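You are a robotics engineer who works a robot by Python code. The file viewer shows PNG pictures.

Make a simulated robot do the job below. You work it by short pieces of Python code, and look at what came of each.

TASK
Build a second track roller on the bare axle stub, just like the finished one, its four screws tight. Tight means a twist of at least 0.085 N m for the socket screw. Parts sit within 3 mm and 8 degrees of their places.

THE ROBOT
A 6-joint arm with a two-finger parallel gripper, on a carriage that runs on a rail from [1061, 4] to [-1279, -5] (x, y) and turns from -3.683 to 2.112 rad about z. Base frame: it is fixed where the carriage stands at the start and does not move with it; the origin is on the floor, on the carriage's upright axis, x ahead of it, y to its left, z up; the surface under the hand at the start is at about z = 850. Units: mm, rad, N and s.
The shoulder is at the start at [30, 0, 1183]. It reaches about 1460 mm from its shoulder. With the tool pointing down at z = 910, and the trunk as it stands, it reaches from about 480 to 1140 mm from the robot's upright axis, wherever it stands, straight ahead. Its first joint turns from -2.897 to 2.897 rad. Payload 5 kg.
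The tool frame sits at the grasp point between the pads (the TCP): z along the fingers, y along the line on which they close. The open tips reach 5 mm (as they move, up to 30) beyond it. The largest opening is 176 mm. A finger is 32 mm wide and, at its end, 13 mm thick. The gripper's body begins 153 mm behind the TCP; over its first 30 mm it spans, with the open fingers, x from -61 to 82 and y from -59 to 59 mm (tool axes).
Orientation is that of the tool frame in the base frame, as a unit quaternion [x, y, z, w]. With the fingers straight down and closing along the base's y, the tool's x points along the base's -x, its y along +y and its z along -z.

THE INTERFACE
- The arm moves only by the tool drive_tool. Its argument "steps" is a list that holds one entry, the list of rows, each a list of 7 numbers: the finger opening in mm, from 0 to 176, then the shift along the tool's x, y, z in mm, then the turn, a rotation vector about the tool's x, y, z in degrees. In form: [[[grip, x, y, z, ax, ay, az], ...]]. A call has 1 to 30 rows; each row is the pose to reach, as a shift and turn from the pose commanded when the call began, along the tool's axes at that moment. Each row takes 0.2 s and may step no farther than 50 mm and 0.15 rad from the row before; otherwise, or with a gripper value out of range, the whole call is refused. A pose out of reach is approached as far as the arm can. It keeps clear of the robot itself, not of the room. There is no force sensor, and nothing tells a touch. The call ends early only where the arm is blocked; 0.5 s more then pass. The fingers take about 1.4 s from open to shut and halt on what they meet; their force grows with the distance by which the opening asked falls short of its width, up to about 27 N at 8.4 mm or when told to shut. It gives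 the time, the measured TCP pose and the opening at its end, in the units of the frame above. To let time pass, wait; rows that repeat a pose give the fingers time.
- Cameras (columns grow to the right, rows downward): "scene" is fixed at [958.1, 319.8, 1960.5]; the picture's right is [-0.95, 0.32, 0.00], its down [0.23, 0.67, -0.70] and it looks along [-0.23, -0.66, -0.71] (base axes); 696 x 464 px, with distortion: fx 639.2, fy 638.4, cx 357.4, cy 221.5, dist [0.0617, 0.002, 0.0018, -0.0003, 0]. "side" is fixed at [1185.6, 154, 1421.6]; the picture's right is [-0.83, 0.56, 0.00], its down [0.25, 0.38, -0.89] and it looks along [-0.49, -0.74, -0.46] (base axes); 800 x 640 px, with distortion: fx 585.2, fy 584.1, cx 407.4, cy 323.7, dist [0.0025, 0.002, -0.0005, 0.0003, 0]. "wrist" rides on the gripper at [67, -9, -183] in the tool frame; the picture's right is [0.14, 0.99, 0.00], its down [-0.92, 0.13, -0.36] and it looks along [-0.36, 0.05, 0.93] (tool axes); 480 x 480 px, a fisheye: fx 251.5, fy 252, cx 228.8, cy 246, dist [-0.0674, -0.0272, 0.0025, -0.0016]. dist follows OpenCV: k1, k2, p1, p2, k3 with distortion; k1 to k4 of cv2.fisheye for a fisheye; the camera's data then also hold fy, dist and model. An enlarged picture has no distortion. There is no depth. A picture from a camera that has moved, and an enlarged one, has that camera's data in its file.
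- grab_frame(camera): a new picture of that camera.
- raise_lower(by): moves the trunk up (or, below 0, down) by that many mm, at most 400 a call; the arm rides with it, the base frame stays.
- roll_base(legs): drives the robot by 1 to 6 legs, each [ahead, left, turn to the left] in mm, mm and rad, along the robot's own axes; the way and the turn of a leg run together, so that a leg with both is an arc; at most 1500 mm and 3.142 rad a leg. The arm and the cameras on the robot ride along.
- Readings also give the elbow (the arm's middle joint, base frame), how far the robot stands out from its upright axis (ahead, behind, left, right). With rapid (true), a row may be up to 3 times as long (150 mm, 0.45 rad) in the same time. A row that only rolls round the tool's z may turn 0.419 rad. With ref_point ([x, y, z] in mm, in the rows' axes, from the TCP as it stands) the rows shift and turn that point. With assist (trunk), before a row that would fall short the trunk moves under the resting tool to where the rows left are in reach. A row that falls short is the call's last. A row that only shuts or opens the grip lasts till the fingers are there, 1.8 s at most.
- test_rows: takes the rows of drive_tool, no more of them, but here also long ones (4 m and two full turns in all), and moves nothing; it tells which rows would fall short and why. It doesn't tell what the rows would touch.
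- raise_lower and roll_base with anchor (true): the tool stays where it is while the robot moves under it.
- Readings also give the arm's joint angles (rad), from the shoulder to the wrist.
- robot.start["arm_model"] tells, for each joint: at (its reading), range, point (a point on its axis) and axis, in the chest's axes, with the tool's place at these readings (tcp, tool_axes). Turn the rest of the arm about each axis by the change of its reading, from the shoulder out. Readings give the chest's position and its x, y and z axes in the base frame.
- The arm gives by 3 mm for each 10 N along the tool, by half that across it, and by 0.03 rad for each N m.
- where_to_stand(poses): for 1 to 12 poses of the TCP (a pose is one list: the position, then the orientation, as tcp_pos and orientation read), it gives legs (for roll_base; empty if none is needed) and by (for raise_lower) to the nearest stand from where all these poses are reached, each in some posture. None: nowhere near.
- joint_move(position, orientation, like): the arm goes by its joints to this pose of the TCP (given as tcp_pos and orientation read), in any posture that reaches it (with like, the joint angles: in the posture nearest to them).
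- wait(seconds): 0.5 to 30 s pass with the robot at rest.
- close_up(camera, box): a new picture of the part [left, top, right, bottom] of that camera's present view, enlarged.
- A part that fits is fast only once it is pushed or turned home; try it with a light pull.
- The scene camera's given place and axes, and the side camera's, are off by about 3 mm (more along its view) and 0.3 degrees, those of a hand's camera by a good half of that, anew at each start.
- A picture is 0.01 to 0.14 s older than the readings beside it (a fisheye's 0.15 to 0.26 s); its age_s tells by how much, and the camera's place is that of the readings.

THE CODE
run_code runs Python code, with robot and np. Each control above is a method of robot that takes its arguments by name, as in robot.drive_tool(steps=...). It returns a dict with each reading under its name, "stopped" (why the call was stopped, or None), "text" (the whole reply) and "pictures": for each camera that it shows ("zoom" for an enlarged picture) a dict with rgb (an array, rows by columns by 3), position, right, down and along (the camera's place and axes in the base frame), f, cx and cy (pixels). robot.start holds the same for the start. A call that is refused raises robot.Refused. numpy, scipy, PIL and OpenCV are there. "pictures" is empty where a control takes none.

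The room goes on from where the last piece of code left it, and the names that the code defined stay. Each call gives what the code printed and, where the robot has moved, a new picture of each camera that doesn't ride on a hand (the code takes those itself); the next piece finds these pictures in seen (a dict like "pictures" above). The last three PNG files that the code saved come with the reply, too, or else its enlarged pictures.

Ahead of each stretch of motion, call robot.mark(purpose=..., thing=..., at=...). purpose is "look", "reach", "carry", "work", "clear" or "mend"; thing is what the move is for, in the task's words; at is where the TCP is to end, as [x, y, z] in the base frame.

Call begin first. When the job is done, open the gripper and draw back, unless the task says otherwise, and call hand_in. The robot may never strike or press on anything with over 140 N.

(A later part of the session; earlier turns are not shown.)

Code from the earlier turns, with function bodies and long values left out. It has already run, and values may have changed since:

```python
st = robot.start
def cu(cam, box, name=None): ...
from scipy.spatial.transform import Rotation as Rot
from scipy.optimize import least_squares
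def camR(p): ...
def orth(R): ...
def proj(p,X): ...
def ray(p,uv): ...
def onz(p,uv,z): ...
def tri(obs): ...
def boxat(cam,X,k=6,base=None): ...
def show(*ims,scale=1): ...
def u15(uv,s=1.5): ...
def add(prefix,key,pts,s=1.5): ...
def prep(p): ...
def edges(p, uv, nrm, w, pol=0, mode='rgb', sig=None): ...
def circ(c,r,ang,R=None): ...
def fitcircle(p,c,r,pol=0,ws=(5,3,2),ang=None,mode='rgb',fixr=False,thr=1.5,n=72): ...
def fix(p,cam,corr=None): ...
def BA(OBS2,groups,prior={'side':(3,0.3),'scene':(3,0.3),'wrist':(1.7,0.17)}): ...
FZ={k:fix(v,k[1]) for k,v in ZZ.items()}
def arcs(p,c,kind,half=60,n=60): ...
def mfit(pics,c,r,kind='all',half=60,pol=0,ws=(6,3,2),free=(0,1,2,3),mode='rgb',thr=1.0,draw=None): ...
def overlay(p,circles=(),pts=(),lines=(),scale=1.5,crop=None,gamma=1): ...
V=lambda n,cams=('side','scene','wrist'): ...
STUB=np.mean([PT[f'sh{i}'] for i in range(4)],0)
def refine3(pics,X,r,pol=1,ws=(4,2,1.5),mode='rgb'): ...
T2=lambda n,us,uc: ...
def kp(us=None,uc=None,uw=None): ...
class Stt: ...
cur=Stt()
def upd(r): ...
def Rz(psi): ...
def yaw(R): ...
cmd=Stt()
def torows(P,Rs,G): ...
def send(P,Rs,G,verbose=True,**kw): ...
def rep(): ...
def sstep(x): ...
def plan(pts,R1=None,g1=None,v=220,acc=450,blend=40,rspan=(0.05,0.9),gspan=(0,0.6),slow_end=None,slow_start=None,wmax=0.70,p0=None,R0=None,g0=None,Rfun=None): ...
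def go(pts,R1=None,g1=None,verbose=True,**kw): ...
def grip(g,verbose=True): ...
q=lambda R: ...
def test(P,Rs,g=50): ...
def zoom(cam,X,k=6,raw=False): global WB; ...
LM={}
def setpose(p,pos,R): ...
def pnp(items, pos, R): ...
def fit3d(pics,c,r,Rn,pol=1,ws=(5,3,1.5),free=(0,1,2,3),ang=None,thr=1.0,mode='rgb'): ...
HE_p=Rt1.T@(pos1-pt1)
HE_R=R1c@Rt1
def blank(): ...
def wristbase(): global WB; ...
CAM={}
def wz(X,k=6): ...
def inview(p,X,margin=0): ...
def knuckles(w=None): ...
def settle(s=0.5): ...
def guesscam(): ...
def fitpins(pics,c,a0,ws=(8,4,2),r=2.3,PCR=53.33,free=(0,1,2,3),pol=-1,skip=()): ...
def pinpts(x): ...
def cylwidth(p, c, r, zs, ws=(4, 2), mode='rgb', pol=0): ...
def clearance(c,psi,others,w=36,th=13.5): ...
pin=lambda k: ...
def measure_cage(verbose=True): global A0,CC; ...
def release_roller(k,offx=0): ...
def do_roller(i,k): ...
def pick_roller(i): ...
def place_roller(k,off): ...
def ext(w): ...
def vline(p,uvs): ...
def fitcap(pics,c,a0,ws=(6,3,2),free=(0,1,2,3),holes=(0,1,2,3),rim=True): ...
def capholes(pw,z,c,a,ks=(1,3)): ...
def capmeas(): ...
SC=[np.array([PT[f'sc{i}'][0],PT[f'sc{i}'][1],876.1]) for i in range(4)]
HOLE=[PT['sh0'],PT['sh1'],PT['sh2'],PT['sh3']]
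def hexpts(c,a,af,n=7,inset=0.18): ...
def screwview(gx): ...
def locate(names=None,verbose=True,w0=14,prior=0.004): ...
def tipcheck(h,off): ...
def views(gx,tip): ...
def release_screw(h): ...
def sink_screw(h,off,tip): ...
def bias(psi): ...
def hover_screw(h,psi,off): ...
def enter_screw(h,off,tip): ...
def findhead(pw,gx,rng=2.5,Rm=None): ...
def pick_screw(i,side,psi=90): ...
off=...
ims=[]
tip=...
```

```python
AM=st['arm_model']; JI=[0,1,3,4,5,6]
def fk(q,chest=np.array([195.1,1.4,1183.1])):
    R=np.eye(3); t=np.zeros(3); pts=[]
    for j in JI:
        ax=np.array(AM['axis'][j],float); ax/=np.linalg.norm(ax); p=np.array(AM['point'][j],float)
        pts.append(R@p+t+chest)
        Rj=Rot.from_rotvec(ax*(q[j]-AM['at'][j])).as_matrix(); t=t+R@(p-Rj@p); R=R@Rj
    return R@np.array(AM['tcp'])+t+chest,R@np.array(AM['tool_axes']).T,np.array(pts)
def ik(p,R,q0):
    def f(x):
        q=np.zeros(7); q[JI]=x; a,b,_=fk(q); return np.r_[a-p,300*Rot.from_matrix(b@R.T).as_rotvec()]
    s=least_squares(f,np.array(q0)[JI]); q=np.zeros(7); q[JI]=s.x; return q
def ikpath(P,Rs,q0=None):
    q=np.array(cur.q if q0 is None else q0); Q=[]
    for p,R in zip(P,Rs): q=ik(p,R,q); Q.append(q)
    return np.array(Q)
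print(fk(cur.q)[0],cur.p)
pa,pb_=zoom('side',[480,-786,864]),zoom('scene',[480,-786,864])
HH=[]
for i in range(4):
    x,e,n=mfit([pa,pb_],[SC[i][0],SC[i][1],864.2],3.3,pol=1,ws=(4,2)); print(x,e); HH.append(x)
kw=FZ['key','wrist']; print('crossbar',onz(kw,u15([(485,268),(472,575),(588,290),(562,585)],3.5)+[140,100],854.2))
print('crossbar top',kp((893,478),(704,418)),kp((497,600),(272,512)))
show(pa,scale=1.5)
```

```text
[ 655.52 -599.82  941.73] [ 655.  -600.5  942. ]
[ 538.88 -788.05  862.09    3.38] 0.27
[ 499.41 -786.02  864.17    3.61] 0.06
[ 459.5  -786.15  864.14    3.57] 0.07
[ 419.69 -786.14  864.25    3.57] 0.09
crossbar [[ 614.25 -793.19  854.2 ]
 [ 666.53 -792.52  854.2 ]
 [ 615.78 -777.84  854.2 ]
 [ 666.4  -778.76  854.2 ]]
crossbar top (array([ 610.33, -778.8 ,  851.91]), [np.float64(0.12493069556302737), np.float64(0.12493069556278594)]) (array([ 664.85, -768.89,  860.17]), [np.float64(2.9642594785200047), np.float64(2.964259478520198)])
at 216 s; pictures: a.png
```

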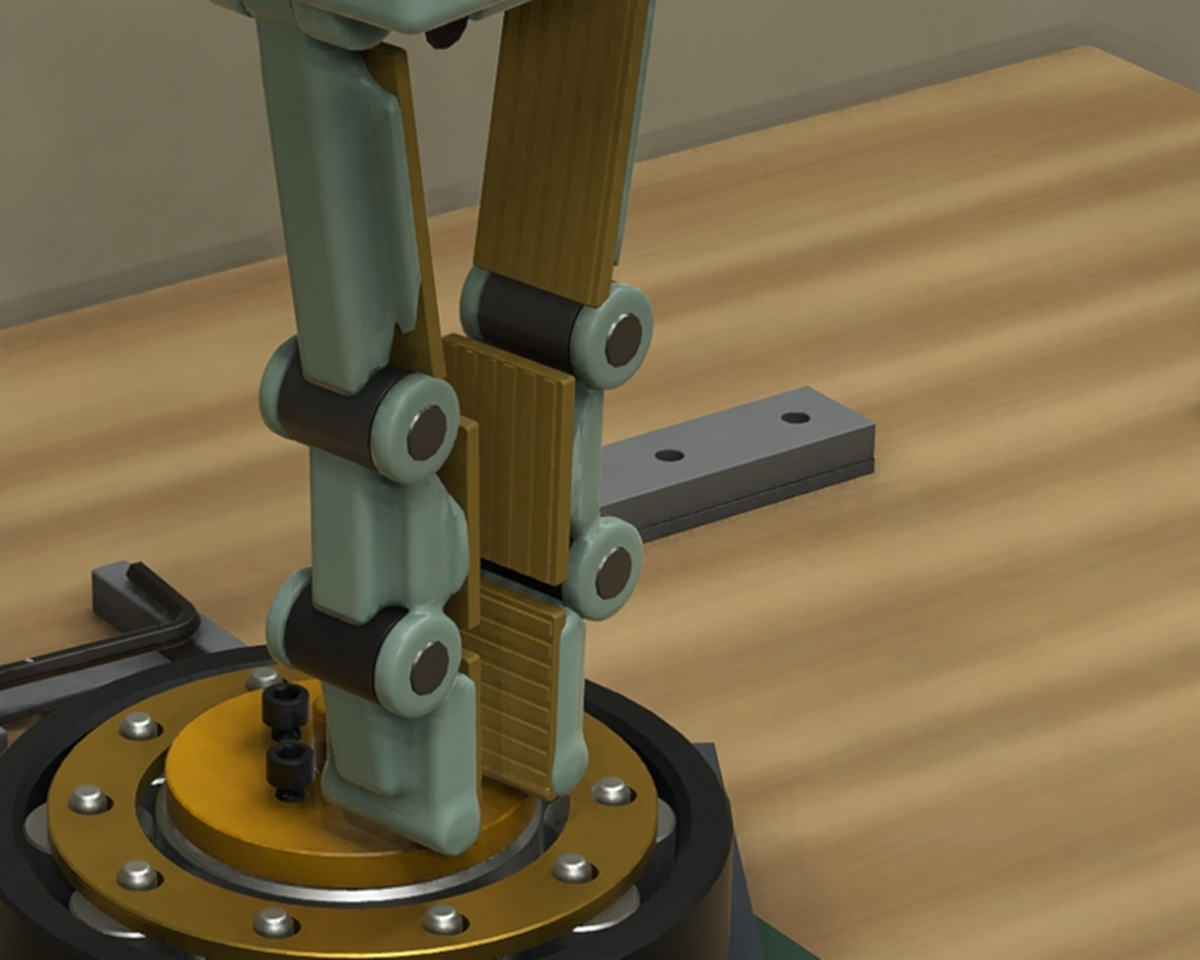

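```python
KE=np.array([698.5,-777.0,864.75]); KU=np.array([0.998,-0.0627,0]); KU/=np.linalg.norm(KU); KV=np.array([KU[1],-KU[0],0]); KC=KE-92*KU; ZU=np.array([0,0,1.])
al=np.radians(45)
zt=np.sin(al)*KU-np.cos(al)*ZU; xt=np.cos(al)*KU+np.sin(al)*ZU; RPICK=np.c_[xt,np.cross(zt,xt),zt]
corner=KC+30*KU-8.5*ZU; Tt=corner+16*xt; PPICK=Tt-ext(5)*zt; print(PPICK,ext(5),ext(18))
def roll(R,deg): return R@Rot.from_rotvec([0,0,np.radians(deg)]).as_matrix()
P_,R_,G_=plan([[cmd.p[0],cmd.p[1],985],PPICK+[-15,0,75],PPICK+[0,0,22]],RPICK,18,blend=[25,30],rspan=(0.13,0.85))
Q=ikpath(P_,R_); print(len(P_)); print(Q[::3]); print(Q[-1], fk(Q[-1])[2][[2,4]])
tipT=RPICK.T@(KE-PPICK); print('tip in tool',tipT)
RINS=roll(RPICK,-180); PINS=np.array([539.3,-786.1,854.5])-RINS@tipT; print(PINS,RINS@RPICK.T@KU,RINS@RPICK.T@KV)
P2,R2,G2=plan([PPICK+[0,0,110],PINS+[0,0,50],PINS+[0,0,14]],p0=PPICK,R0=RPICK,Rfun=lambda f:roll(RPICK,-180*f),rspan=(0.2,0.85),blend=[40,20])
Q2=ikpath(P2,R2,Q[-1]); print(len(P2)); print(Q2[::4]); print(np.array([p+R@tipT for p,R in zip(P2,R2)])[::2])
```

```text
[ 628.87 -772.63  886.64] 26.979637966285296 28.486258900696654
20
[[ 0.95  0.69  0.    1.88 -0.    0.57  0.38]
 [ 1.01  0.68  0.    1.81  0.13  0.67  0.38]
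 [ 1.12  0.73  0.    1.75  0.39  0.75  0.44]
 [ 1.21  0.76  0.    1.73  0.64  0.79  0.52]
 [ 1.29  0.79  0.    1.75  0.9   0.8   0.61]
 [ 1.35  0.82  0.    1.79  1.19  0.79  0.68]
 [ 1.35  0.89  0.    1.8   1.38  0.76  0.64]]
[1.35 0.9  0.   1.8  1.39 0.76 0.63] [[ 341.69 -523.11 1550.94]
 [ 393.89 -757.86 1144.13]]
tip in tool [33.85 -0.   64.81]
[ 517.45 -784.73  924.26] [-0.  0. -1.] [0.06 1.   0.  ]
28
[[ 1.35  0.92  0.    1.8   1.41  0.76  0.61]
 [ 1.35  0.84  0.    1.8   1.33  0.77  0.4 ]
 [ 1.36  0.81  0.    1.8   1.3   0.79 -0.11]
 [ 1.39  0.79  0.    1.81  1.27  0.8  -0.65]
 [ 1.41  0.8   0.    1.81  1.25  0.81 -1.22]
 [ 1.44  0.8   0.    1.81  1.24  0.82 -1.78]
 [ 1.48  0.81  0.    1.81  1.22  0.84 -2.35]]
[[ 698.5  -777.    873.44]
 [ 698.57 -775.56  915.75]
 [ 697.97 -766.37  932.95]
 [ 694.23 -758.02  943.93]
 [ 685.41 -751.38  950.63]
 [ 671.41 -747.02  951.97]
 [ 654.75 -745.12  947.85]
 [ 637.57 -745.72  940.56]
 [ 620.49 -748.85  932.15]
 [ 603.58 -754.41  924.29]
 [ 586.85 -762.12  917.4 ]
 [ 569.92 -771.57  911.65]
 [ 551.15 -782.37  905.85]
 [ 539.3  -786.1   877.19]]
at 216 s; pictures: none, as the robot has not moved
```

```python
for i in range(4): LM[f'hh{i}']=(np.array([[539.3,499.4,459.5,419.65][i],-786.1,864.18]),3.57,1)
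robot.mark(purpose='reach',thing='hex key',at=[float(a) for a in PPICK])
go([[cmd.p[0],cmd.p[1],985],PPICK+[-10,0,70],PPICK+[0,0,6]],RPICK,18,blend=[25,35],rspan=(0.13,0.78),slow_end=(14,35)); settle()
locate()
pw=wz(KC+45*KU,4); pa,pb_=zoom('side',KC+45*KU+[0,0,15]),zoom('scene',KC+45*KU+[0,0,15])
KL=[KE,KC,KC+32*KV]
show(overlay(pw,lines=[KL],scale=2),overlay(pa,lines=[KL],scale=1.2),overlay(pb_,lines=[KL],scale=1.2))
```

```text
t 220.8 tcp [ 628.9 -772.9  891.9] err [ 0.03 -0.27 -0.74] rot err [0.17 0.03 0.19] g 17.8 q [1.354, 0.925, 0.0, 1.794, 1.401, 0.763, 0.613]
locate 9 res 0.99 tcp [ 627.93 -771.53  891.59] minus cmd [-0.94  1.1  -1.06] tilt [40.2  -2.33] yaw -3.24
at 221 s; pictures: scene, side, a.png, b.png, c.png
```

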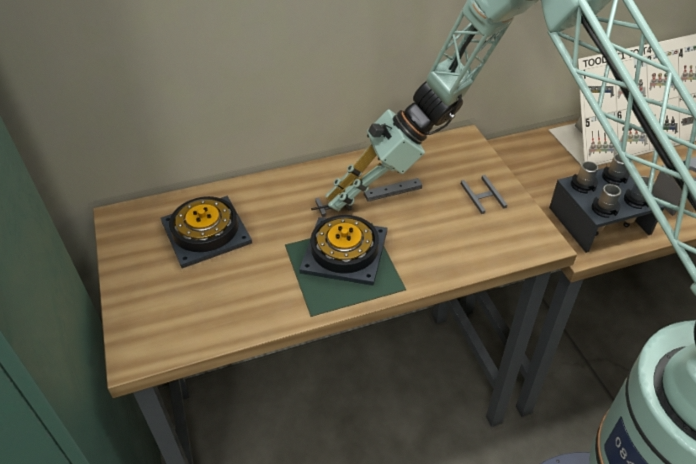

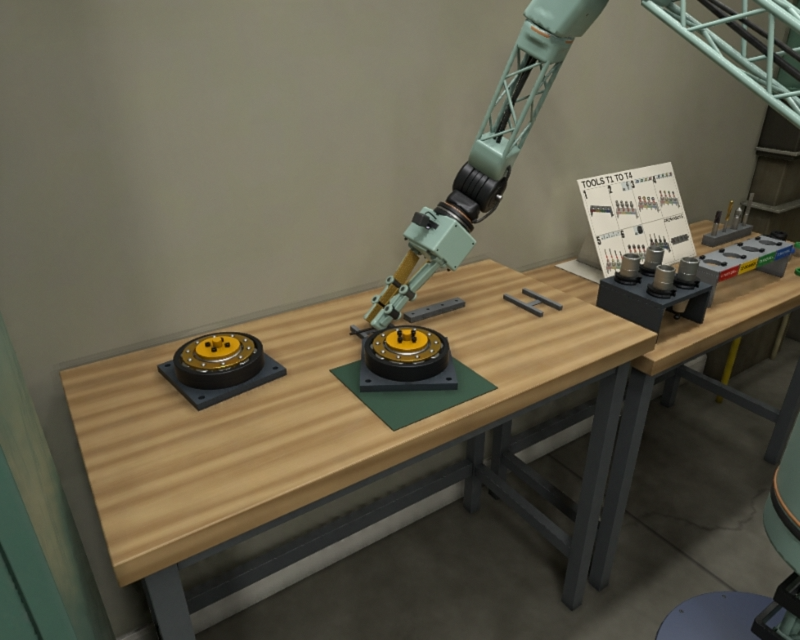

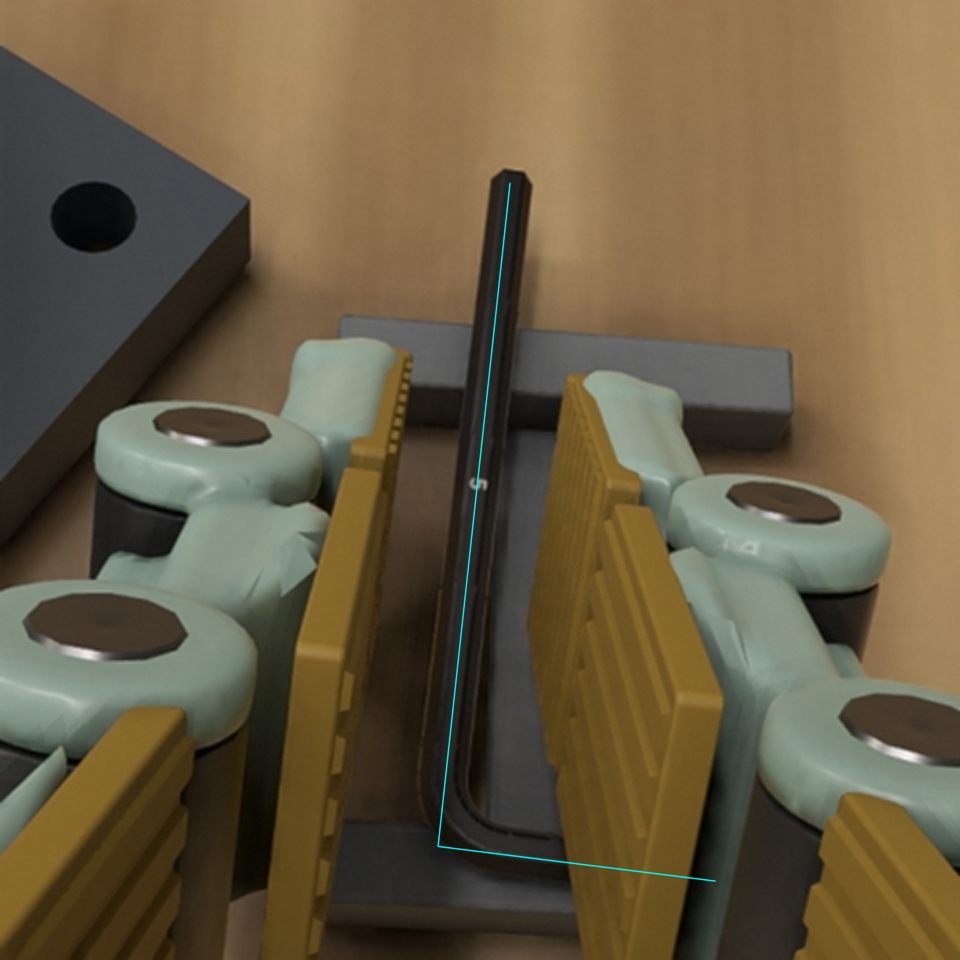

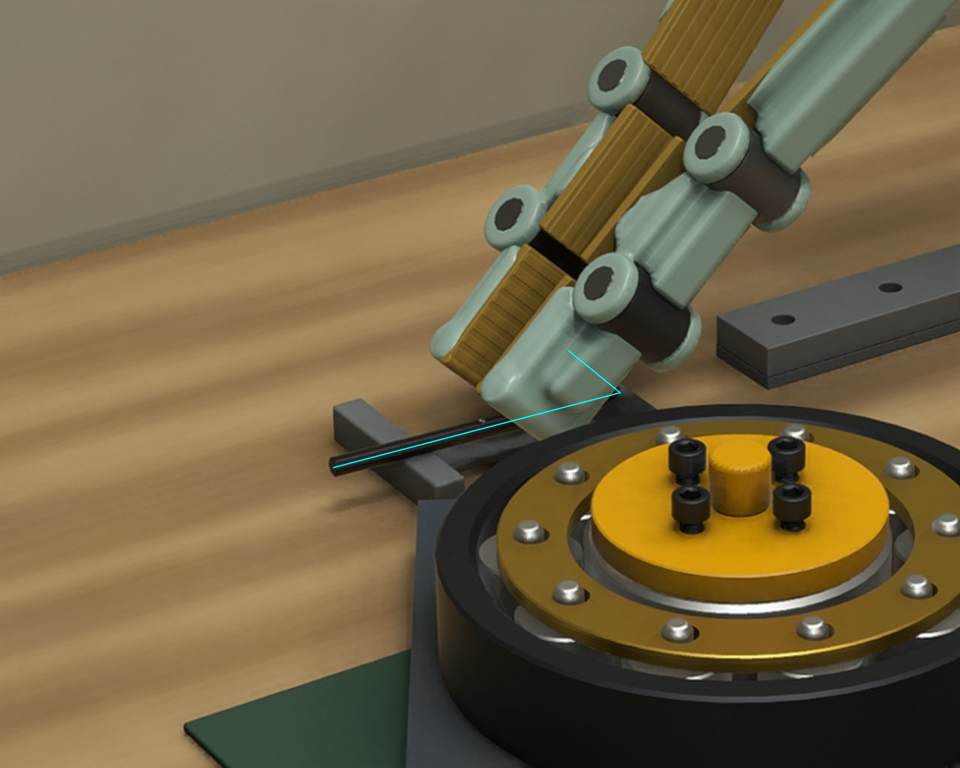

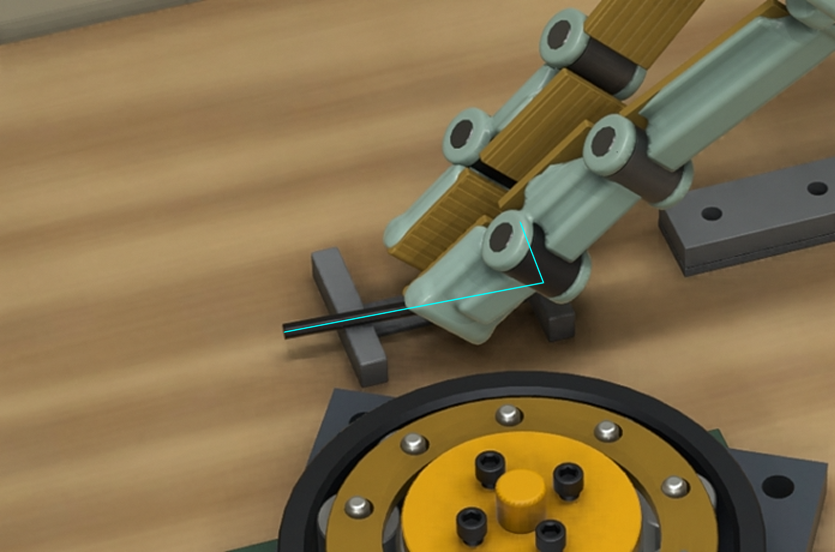

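```python
pa0,pb0=zoom('side',[*STUB[:2],915]),zoom('scene',[*STUB[:2],915])
def headz(pa,pb_,z0=920): return np.array([mfit([pa,pb_],[*HOLE[h][:2],z0],4.63,'far',70,ws=(5,3,2),pol=1,free=(2,))[0][2] for h in range(4)])
print('heads',headz(pa0,pb0))
go([PPICK+[0.5,-0.9,0.7]],v=15,verbose=False)
grip(0); locate(); PK=(cur.pm.copy(),cur.Rm.copy(),cmd.p.copy(),cmd.R.copy())
pw=wz(KC+45*KU,4); pa,pb_=zoom('side',KC+45*KU+[0,0,15]),zoom('scene',KC+45*KU+[0,0,15])
show(overlay(pw,lines=[KL],scale=1.5),overlay(pb_,lines=[KL],scale=2.5,crop=(KC+45*KU,450,300)))
```

```text
heads [919.86 919.85 919.86 919.82]
t 222.7 tcp [ 628.7 -773.5  887. ] err [-0.67  0.03 -0.34] rot err [0.17 0.18 0.19] g 5.8 q [1.353, 0.932, 0.0, 1.792, 1.407, 0.761, 0.607]
locate 9 res 0.59 tcp [ 628.49 -771.7   886.41] minus cmd [-0.88  1.83 -0.93] tilt [40.2  -2.23] yaw -3.30
at 223 s; pictures: scene, side, a.png, b.png
```

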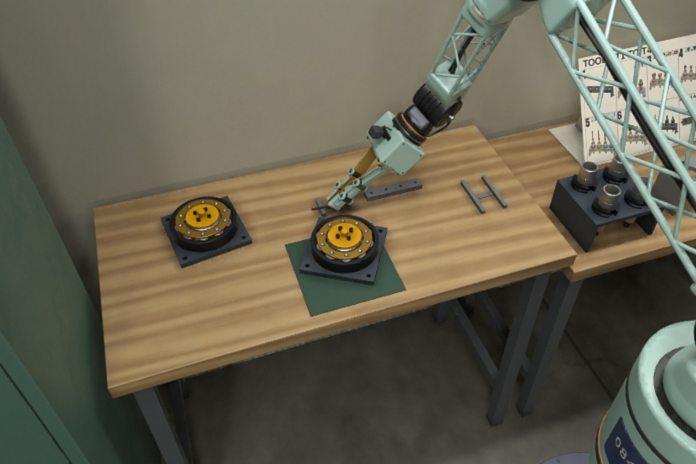

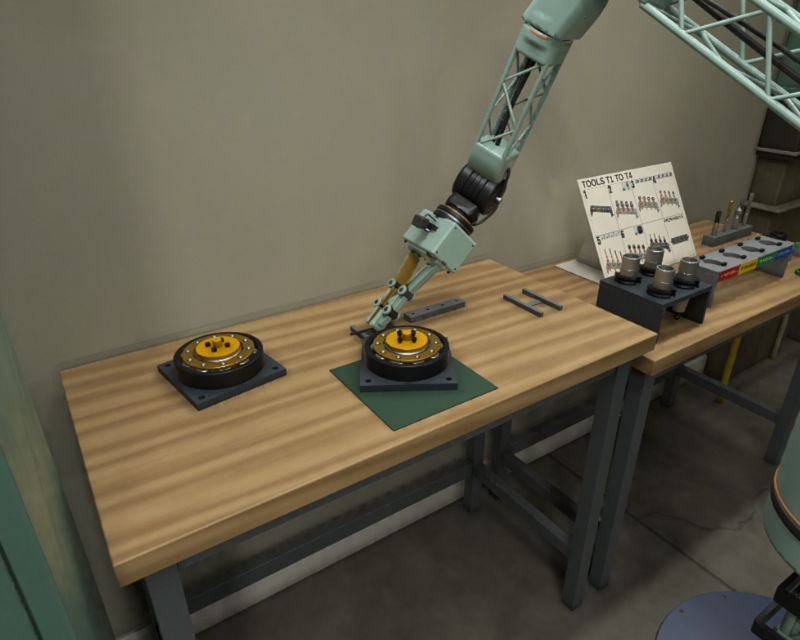

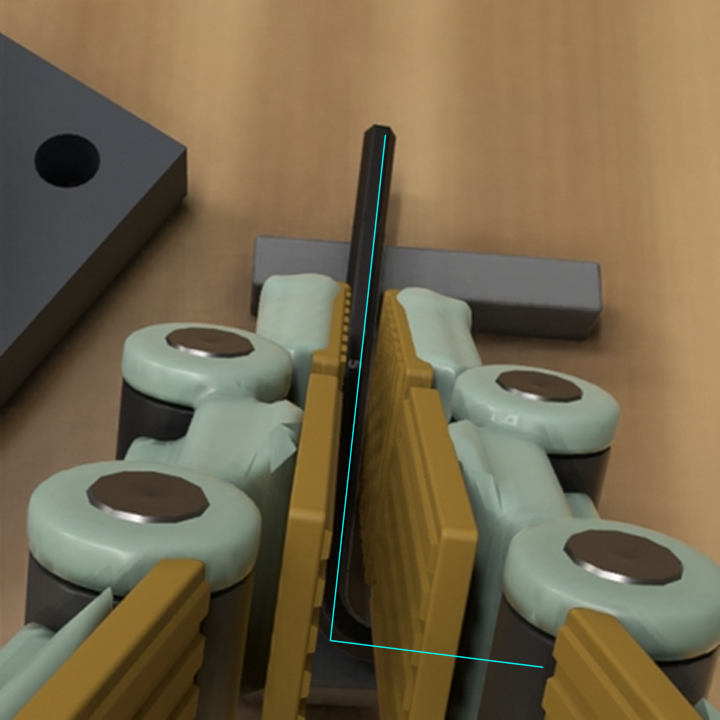

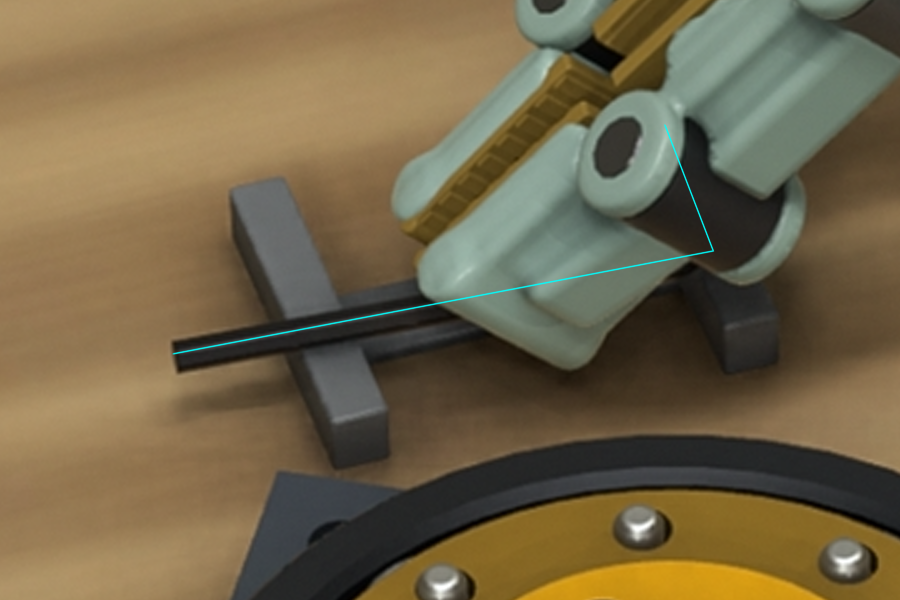

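```python
tipT=cur.Rm.T@(KE-cur.pm); tipT[1]=0; uT=cur.Rm.T@KU; uT[1]=0; uT/=np.linalg.norm(uT); print(tipT,uT)
HOL=np.array([539.3,-786.1,864.18])
RINS=roll(RPICK,-180); PINS=HOL+[0,0,6]-RINS@tipT+[0,-1,1]
robot.mark(purpose='carry',thing='hex key',at=[float(a) for a in PINS-[0,0,16]])
R0_=cmd.R.copy()
go([cmd.p+[0,0,100],PINS+[0,0,36],PINS],Rfun=lambda f:roll(R0_,-180*f),rspan=(0.17,0.86),blend=[45,22],slow_start=(6,35),slow_end=(8,25)); settle()
locate(); tip=cur.pm+cur.Rm@tipT; ax=cur.Rm@uT; print('tip',tip,tip-HOL,'axis',np.degrees(ax))
pw,pa,pb_=wz(tip+[0,0,8],6),zoom('side',tip+[0,0,40]),zoom('scene',tip+[0,0,40])
L=[[tip,tip-92*ax]]
show(overlay(pw,[[*HOL,3.57]],lines=L,scale=2),overlay(pa,[[*HOL,3.57]],lines=L,scale=1.5),overlay(pb_,[[*HOL,3.57]],lines=L,scale=1.5))
```

```text
[34.73  0.   64.74] [0.71 0.   0.7 ]
t 229.0 tcp [ 518.1 -786.8  940.4] err [-0.02 -1.03 -1.11] rot err [ 0.01  0.18 -0.  ] g 5.8 q [1.496, 0.855, 0.0, 1.813, 1.244, 0.829, -2.484]
locate 9 res 0.85 tcp [ 518.7  -783.97  942.16] minus cmd [0.58 1.8  0.65] tilt [40.33 -2.62] yaw 176.71
tip [ 539.69 -785.52  871.78] [0.39 0.58 7.6 ] axis [ -0.51  -0.18 -57.29]
at 229 s; pictures: scene, side, a.png, b.png, c.png
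```

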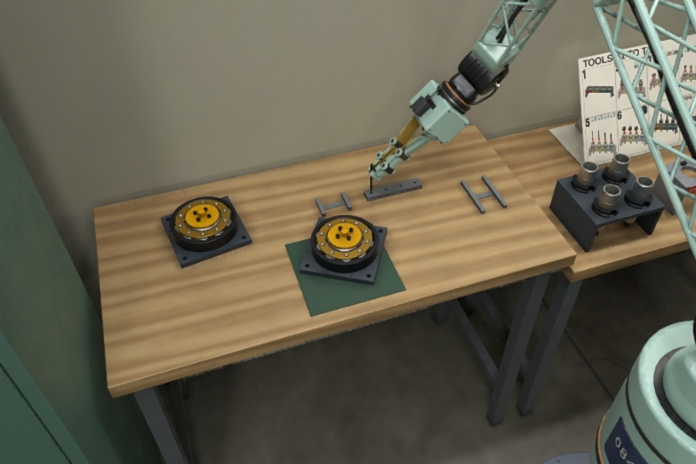

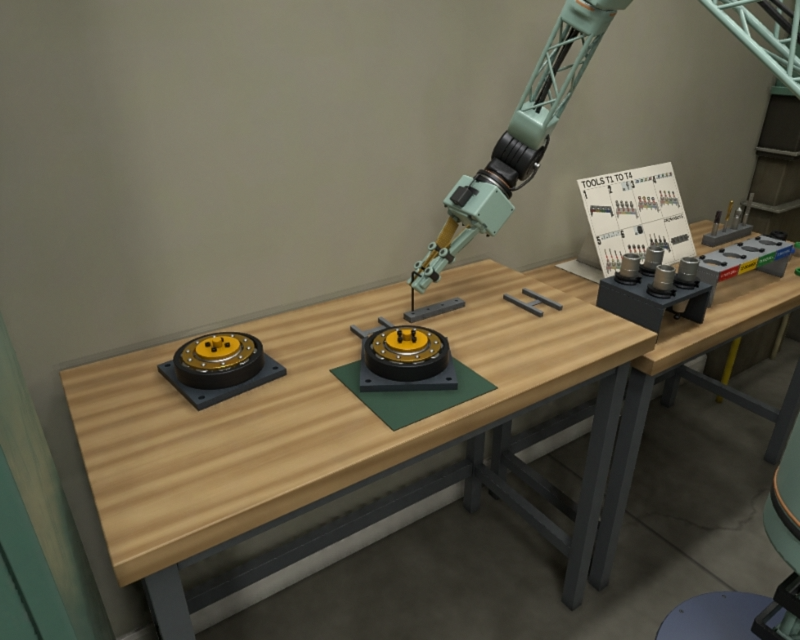

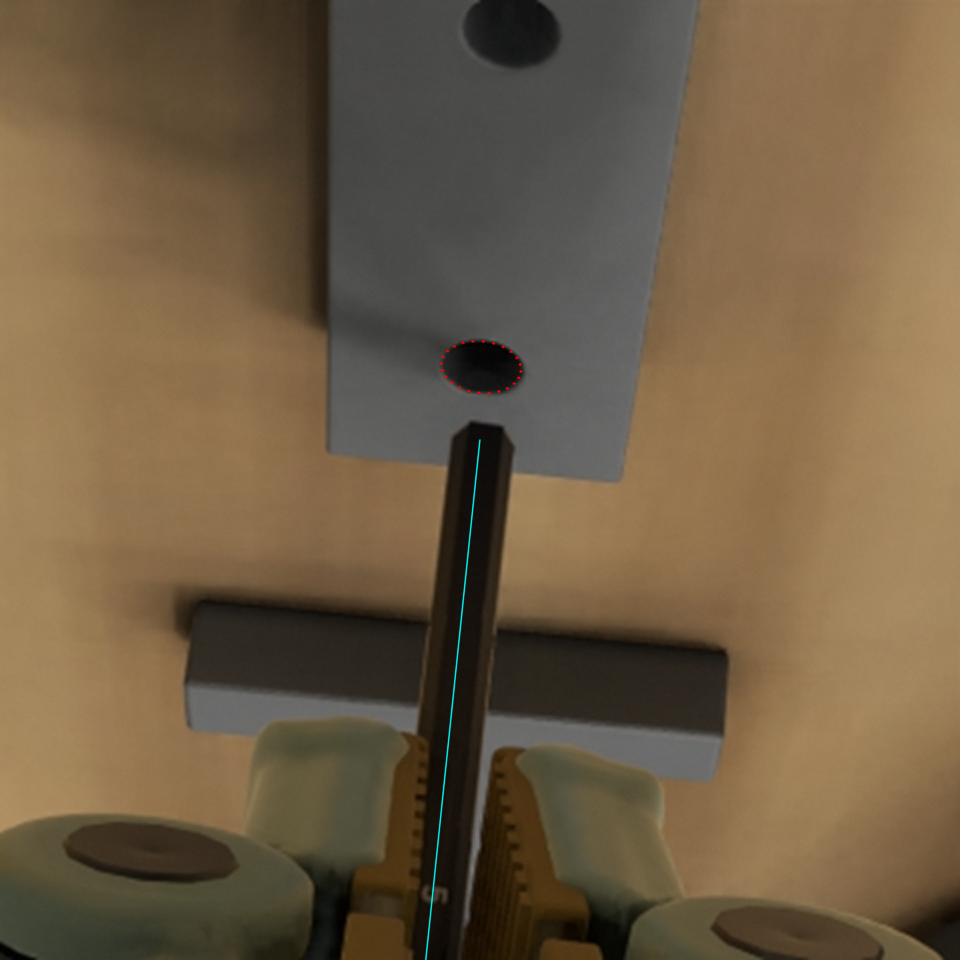

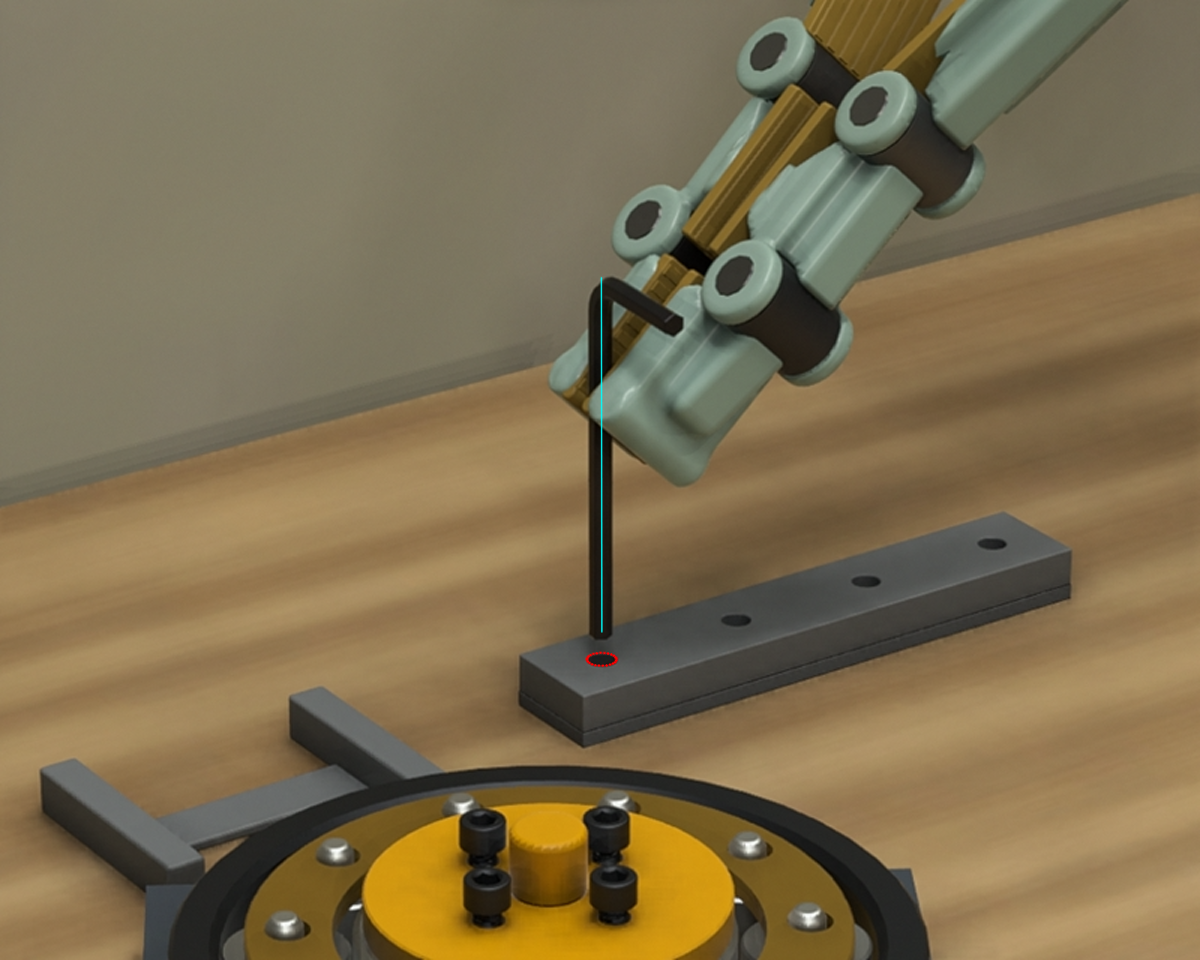

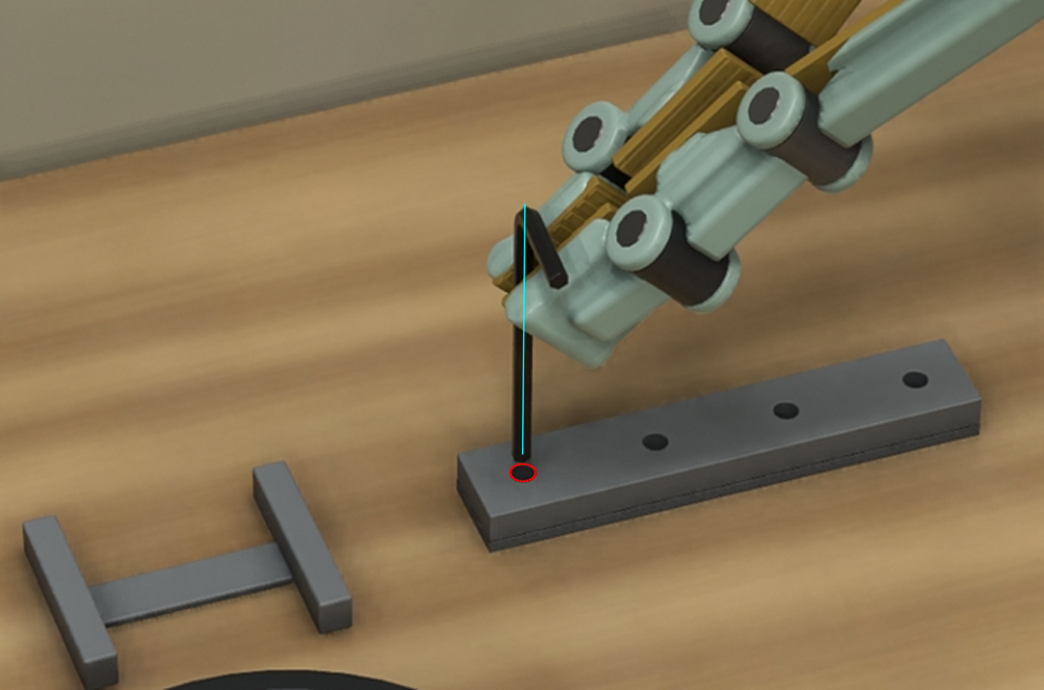

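```python
def shaft(pics,tip,ax,s0=1.5,s1=7,verbose=False,r=2.8,w=(5,2)):
    # lateral place of the key's shaft between s0 and s1 from the tip
    A=[];b=[];info=[]
    for p in pics:
        P=tip-np.outer(np.linspace(s0,s1,16),ax); d=P.mean(0)-p['position']; t=np.cross(ax,d); t/=np.linalg.norm(t); o=[]
        for sgn in (1,-1):
            rr=r
            for w_ in w:
                Q=P+sgn*t*rr; uv=proj(p,Q); v=proj(p,Q+sgn*t*0.1)-uv; tt=proj(p,Q+0.1*ax)-uv
                nr=np.stack([tt[:,1],-tt[:,0]],1); nr/=np.linalg.norm(nr,axis=1)[:,None]; sc=(nr*v).sum(1)*10; nr*=np.sign(sc)[:,None]; sc=np.abs(sc)
                off,stg=edges(p,uv,nr,w_*sc.mean()/3,1); rr+=np.median(off/sc)
            o.append(rr)
        lat,rad=(o[0]-o[1])/2,(o[0]+o[1])/2; info.append((round(float(lat),2),round(float(rad),2)))
        if 2.35<rad<3.1: A.append(t); b.append(lat)
    x=np.linalg.lstsq(np.vstack(A+[ax*10]+list(np.eye(3)*0.1)),np.r_[b,0,0,0,0],rcond=None)[0]
    return x,info
def keytip(tipT,uT,target,cams=('wrist','side','scene')):
    locate(verbose=False); tip=cur.pm+cur.Rm@tipT; ax=cur.Rm@uT
    pics=[wz(tip+[0,0,5],6) if c=='wrist' else zoom(c,tip) for c in cams]
    d,info=shaft(pics,tip,ax,s0=max(1.5,target[2]-tip[2]+5),s1=max(1.5,target[2]-tip[2]+5)+5)
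    print('tip-target',tip+d-target,'shaft corr',d,info,'tool err',cur.pm-cmd.p,'n',cur.nlm,'g',cur.g)
    return tip+d,ax,pics
tip,ax,pics=keytip(tipT,uT,HOL)
tipT=cur.Rm.T@(tip-cur.pm)
e=HOL-tip
go([cmd.p+[0.8*e[0],0.8*e[1],e[2]+1.3]],v=10,verbose=False); settle()
tip,ax,pics=keytip(tipT,uT,HOL)
show(np.hstack([overlay(p,[[*HOL,3.57]],pts=[tip],scale=4,crop=(tip,200,200),gamma=0.7) for p in pics]))
```

```text
tip-target [0.77 0.86 7.56] shaft corr [ 0.34  0.27 -0.  ] [(-0.29, 2.78), (-0.19, 2.73), (-0.17, 2.54)] tool err [0.62 1.78 0.61] n 8 g 5.8
tip-target [ 0.54 -0.15  0.97] shaft corr [ 0.13 -0.03 -0.  ] [(0.02, 2.76), (-0.18, 2.72), (-0.09, 2.62)] tool err [1.03 1.41 0.33] n 6 g 5.8
at 231 s; pictures: scene, side, a.png
```

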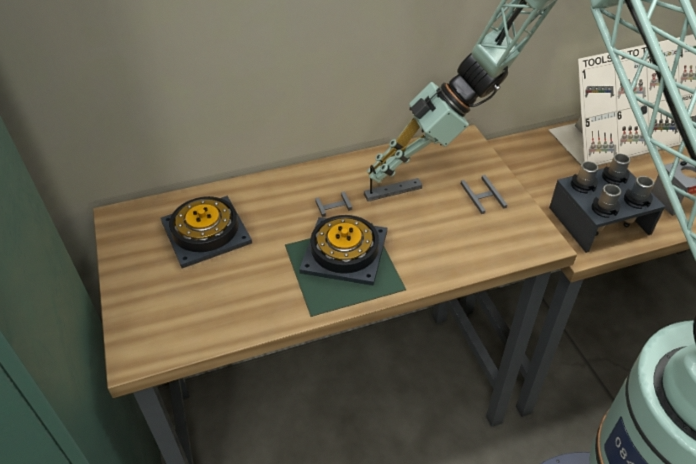

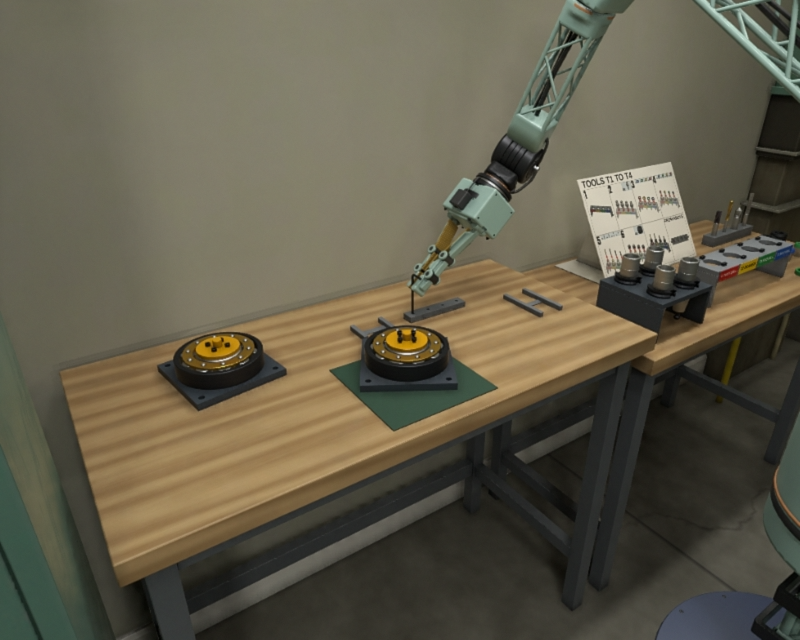

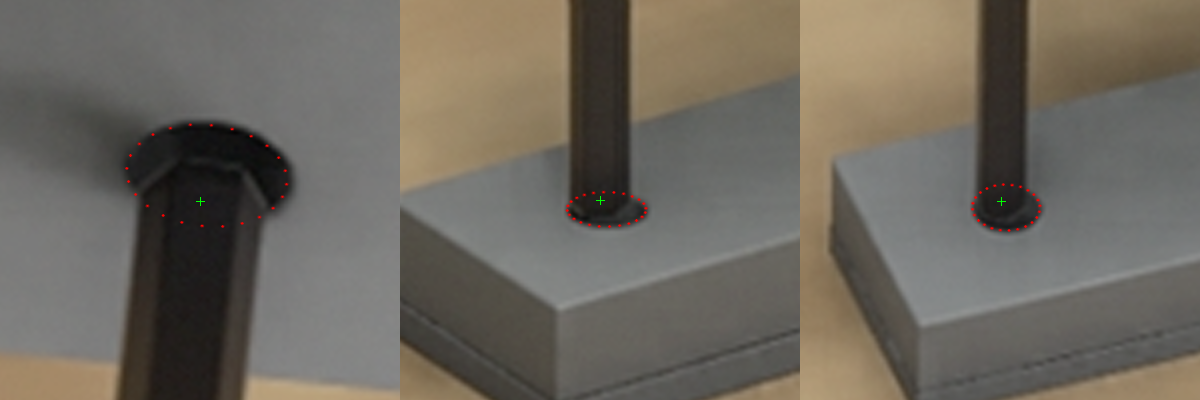

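```python
p0=cmd.p+[-0.5,0.1,0]
go([p0+[0,0,-0.5],p0+[0,0,-3.8]],v=7,blend=0.4,verbose=False); settle()
tip,ax,pics=keytip(tipT,uT,HOL)
if tip[2]<HOL[2]-2 and np.linalg.norm((tip-HOL)[:2])<1:
    e=HOL-tip
    go([cmd.p+[0.6*e[0],0.6*e[1],854.4-tip[2]]],v=10,verbose=False); settle()
    tip,ax,pics=keytip(tipT,uT,HOL)
top=tip-92*ax
pa=zoom('side',tip+[0,0,45])
show(np.hstack([overlay(p,[[*HOL,3.57]],pts=[tip],scale=4,crop=(HOL,200,200),gamma=0.7) for p in pics]),overlay(pa,lines=[[tip,top]],scale=1.2))
```

```text
tip-target [-0.   -0.46 -3.25] shaft corr [-0.09 -0.07  0.  ] [(0.06, 2.76), (0.0, 2.73), (0.09, 2.6)] tool err [ 1.15  1.   -0.1 ] n 5 g 5.8
tip-target [ 0.11  0.11 -9.46] shaft corr [ 0.05 -0.15 -0.  ] [(0.14, 2.76), (-0.17, 2.74), (-0.06, 2.62)] tool err [1.07 1.43 0.2 ] n 5 g 5.8
at 234 s; pictures: scene, side, a.png, b.png
```

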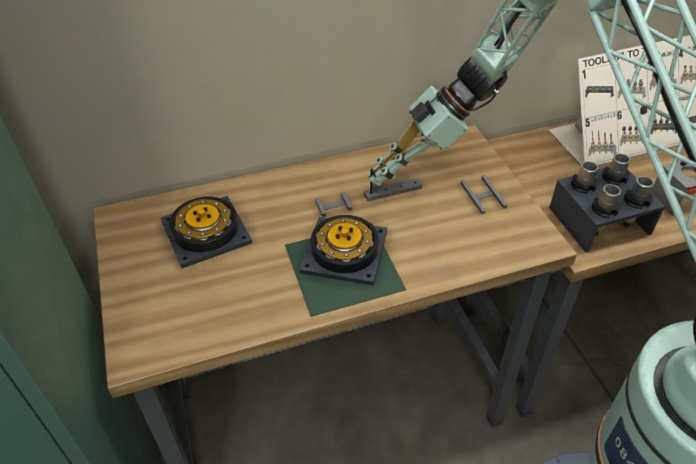

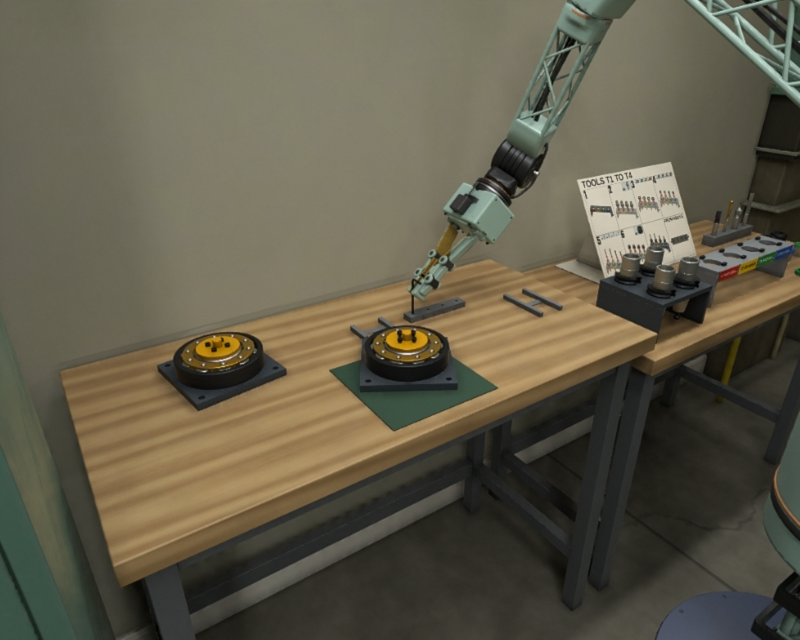

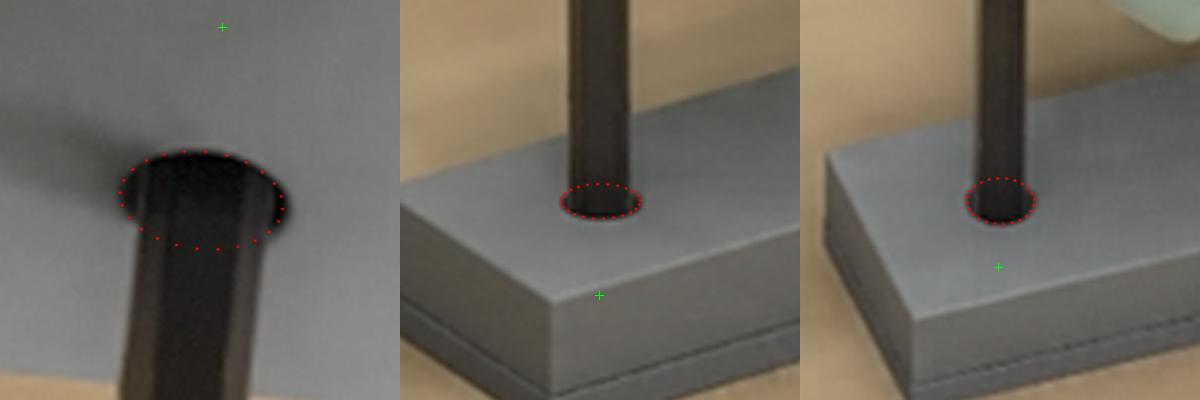

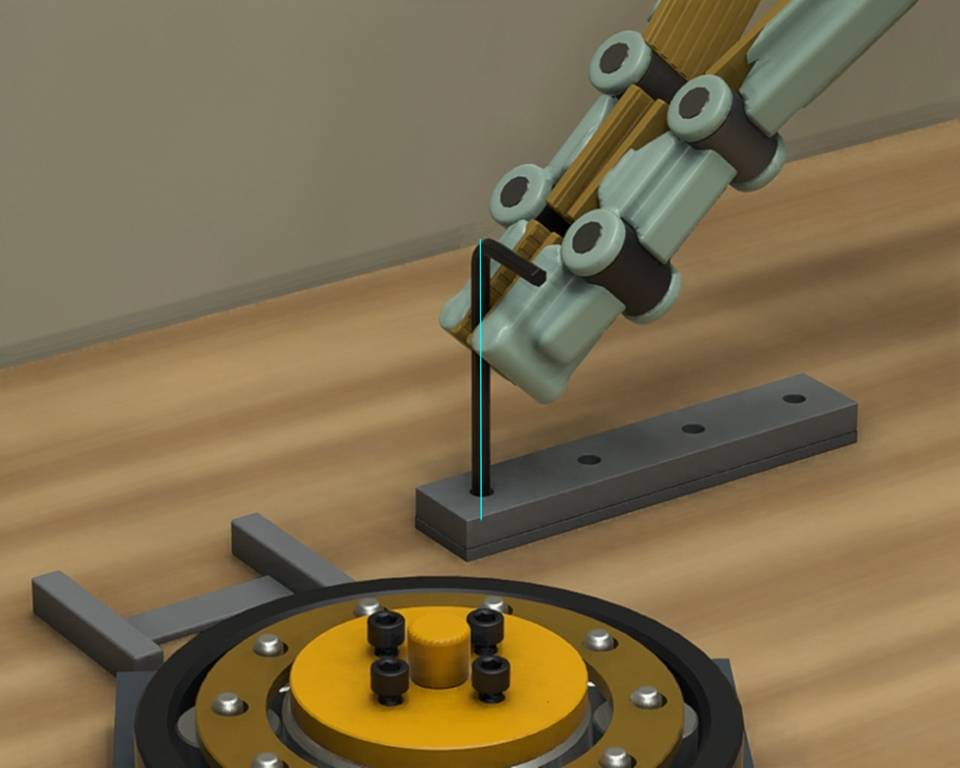

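```python
INS=(cur.pm.copy(),cur.Rm.copy(),cmd.p.copy(),cmd.R.copy())
robot.mark(purpose='clear',thing='hex key',at=[float(a) for a in cmd.p])
send([cmd.p.copy()]*4,[cmd.R]*4,[11,17,23,30]); settle(); locate()
pw=wz(HOL+[0,0,30],4); pa,pb_=zoom('side',HOL+[0,0,35]),zoom('scene',HOL+[0,0,35])
show(pw,pa,pb_,scale=1.5)
```

```text
t 236.4 tcp [ 517.6 -786.2  924. ] err [ 0.6  -0.12 -0.92] rot err [-0.1   0.19 -0.05] g 29.6 q [1.496, 0.878, 0.0, 1.812, 1.262, 0.822, -2.51]
locate 4 res 0.57 tcp [ 518.37 -784.64  924.74] minus cmd [ 1.37  1.44 -0.18] tilt [40.23 -2.47] yaw 176.58
at 237 s; pictures: scene, side, a.png, b.png, c.png
```

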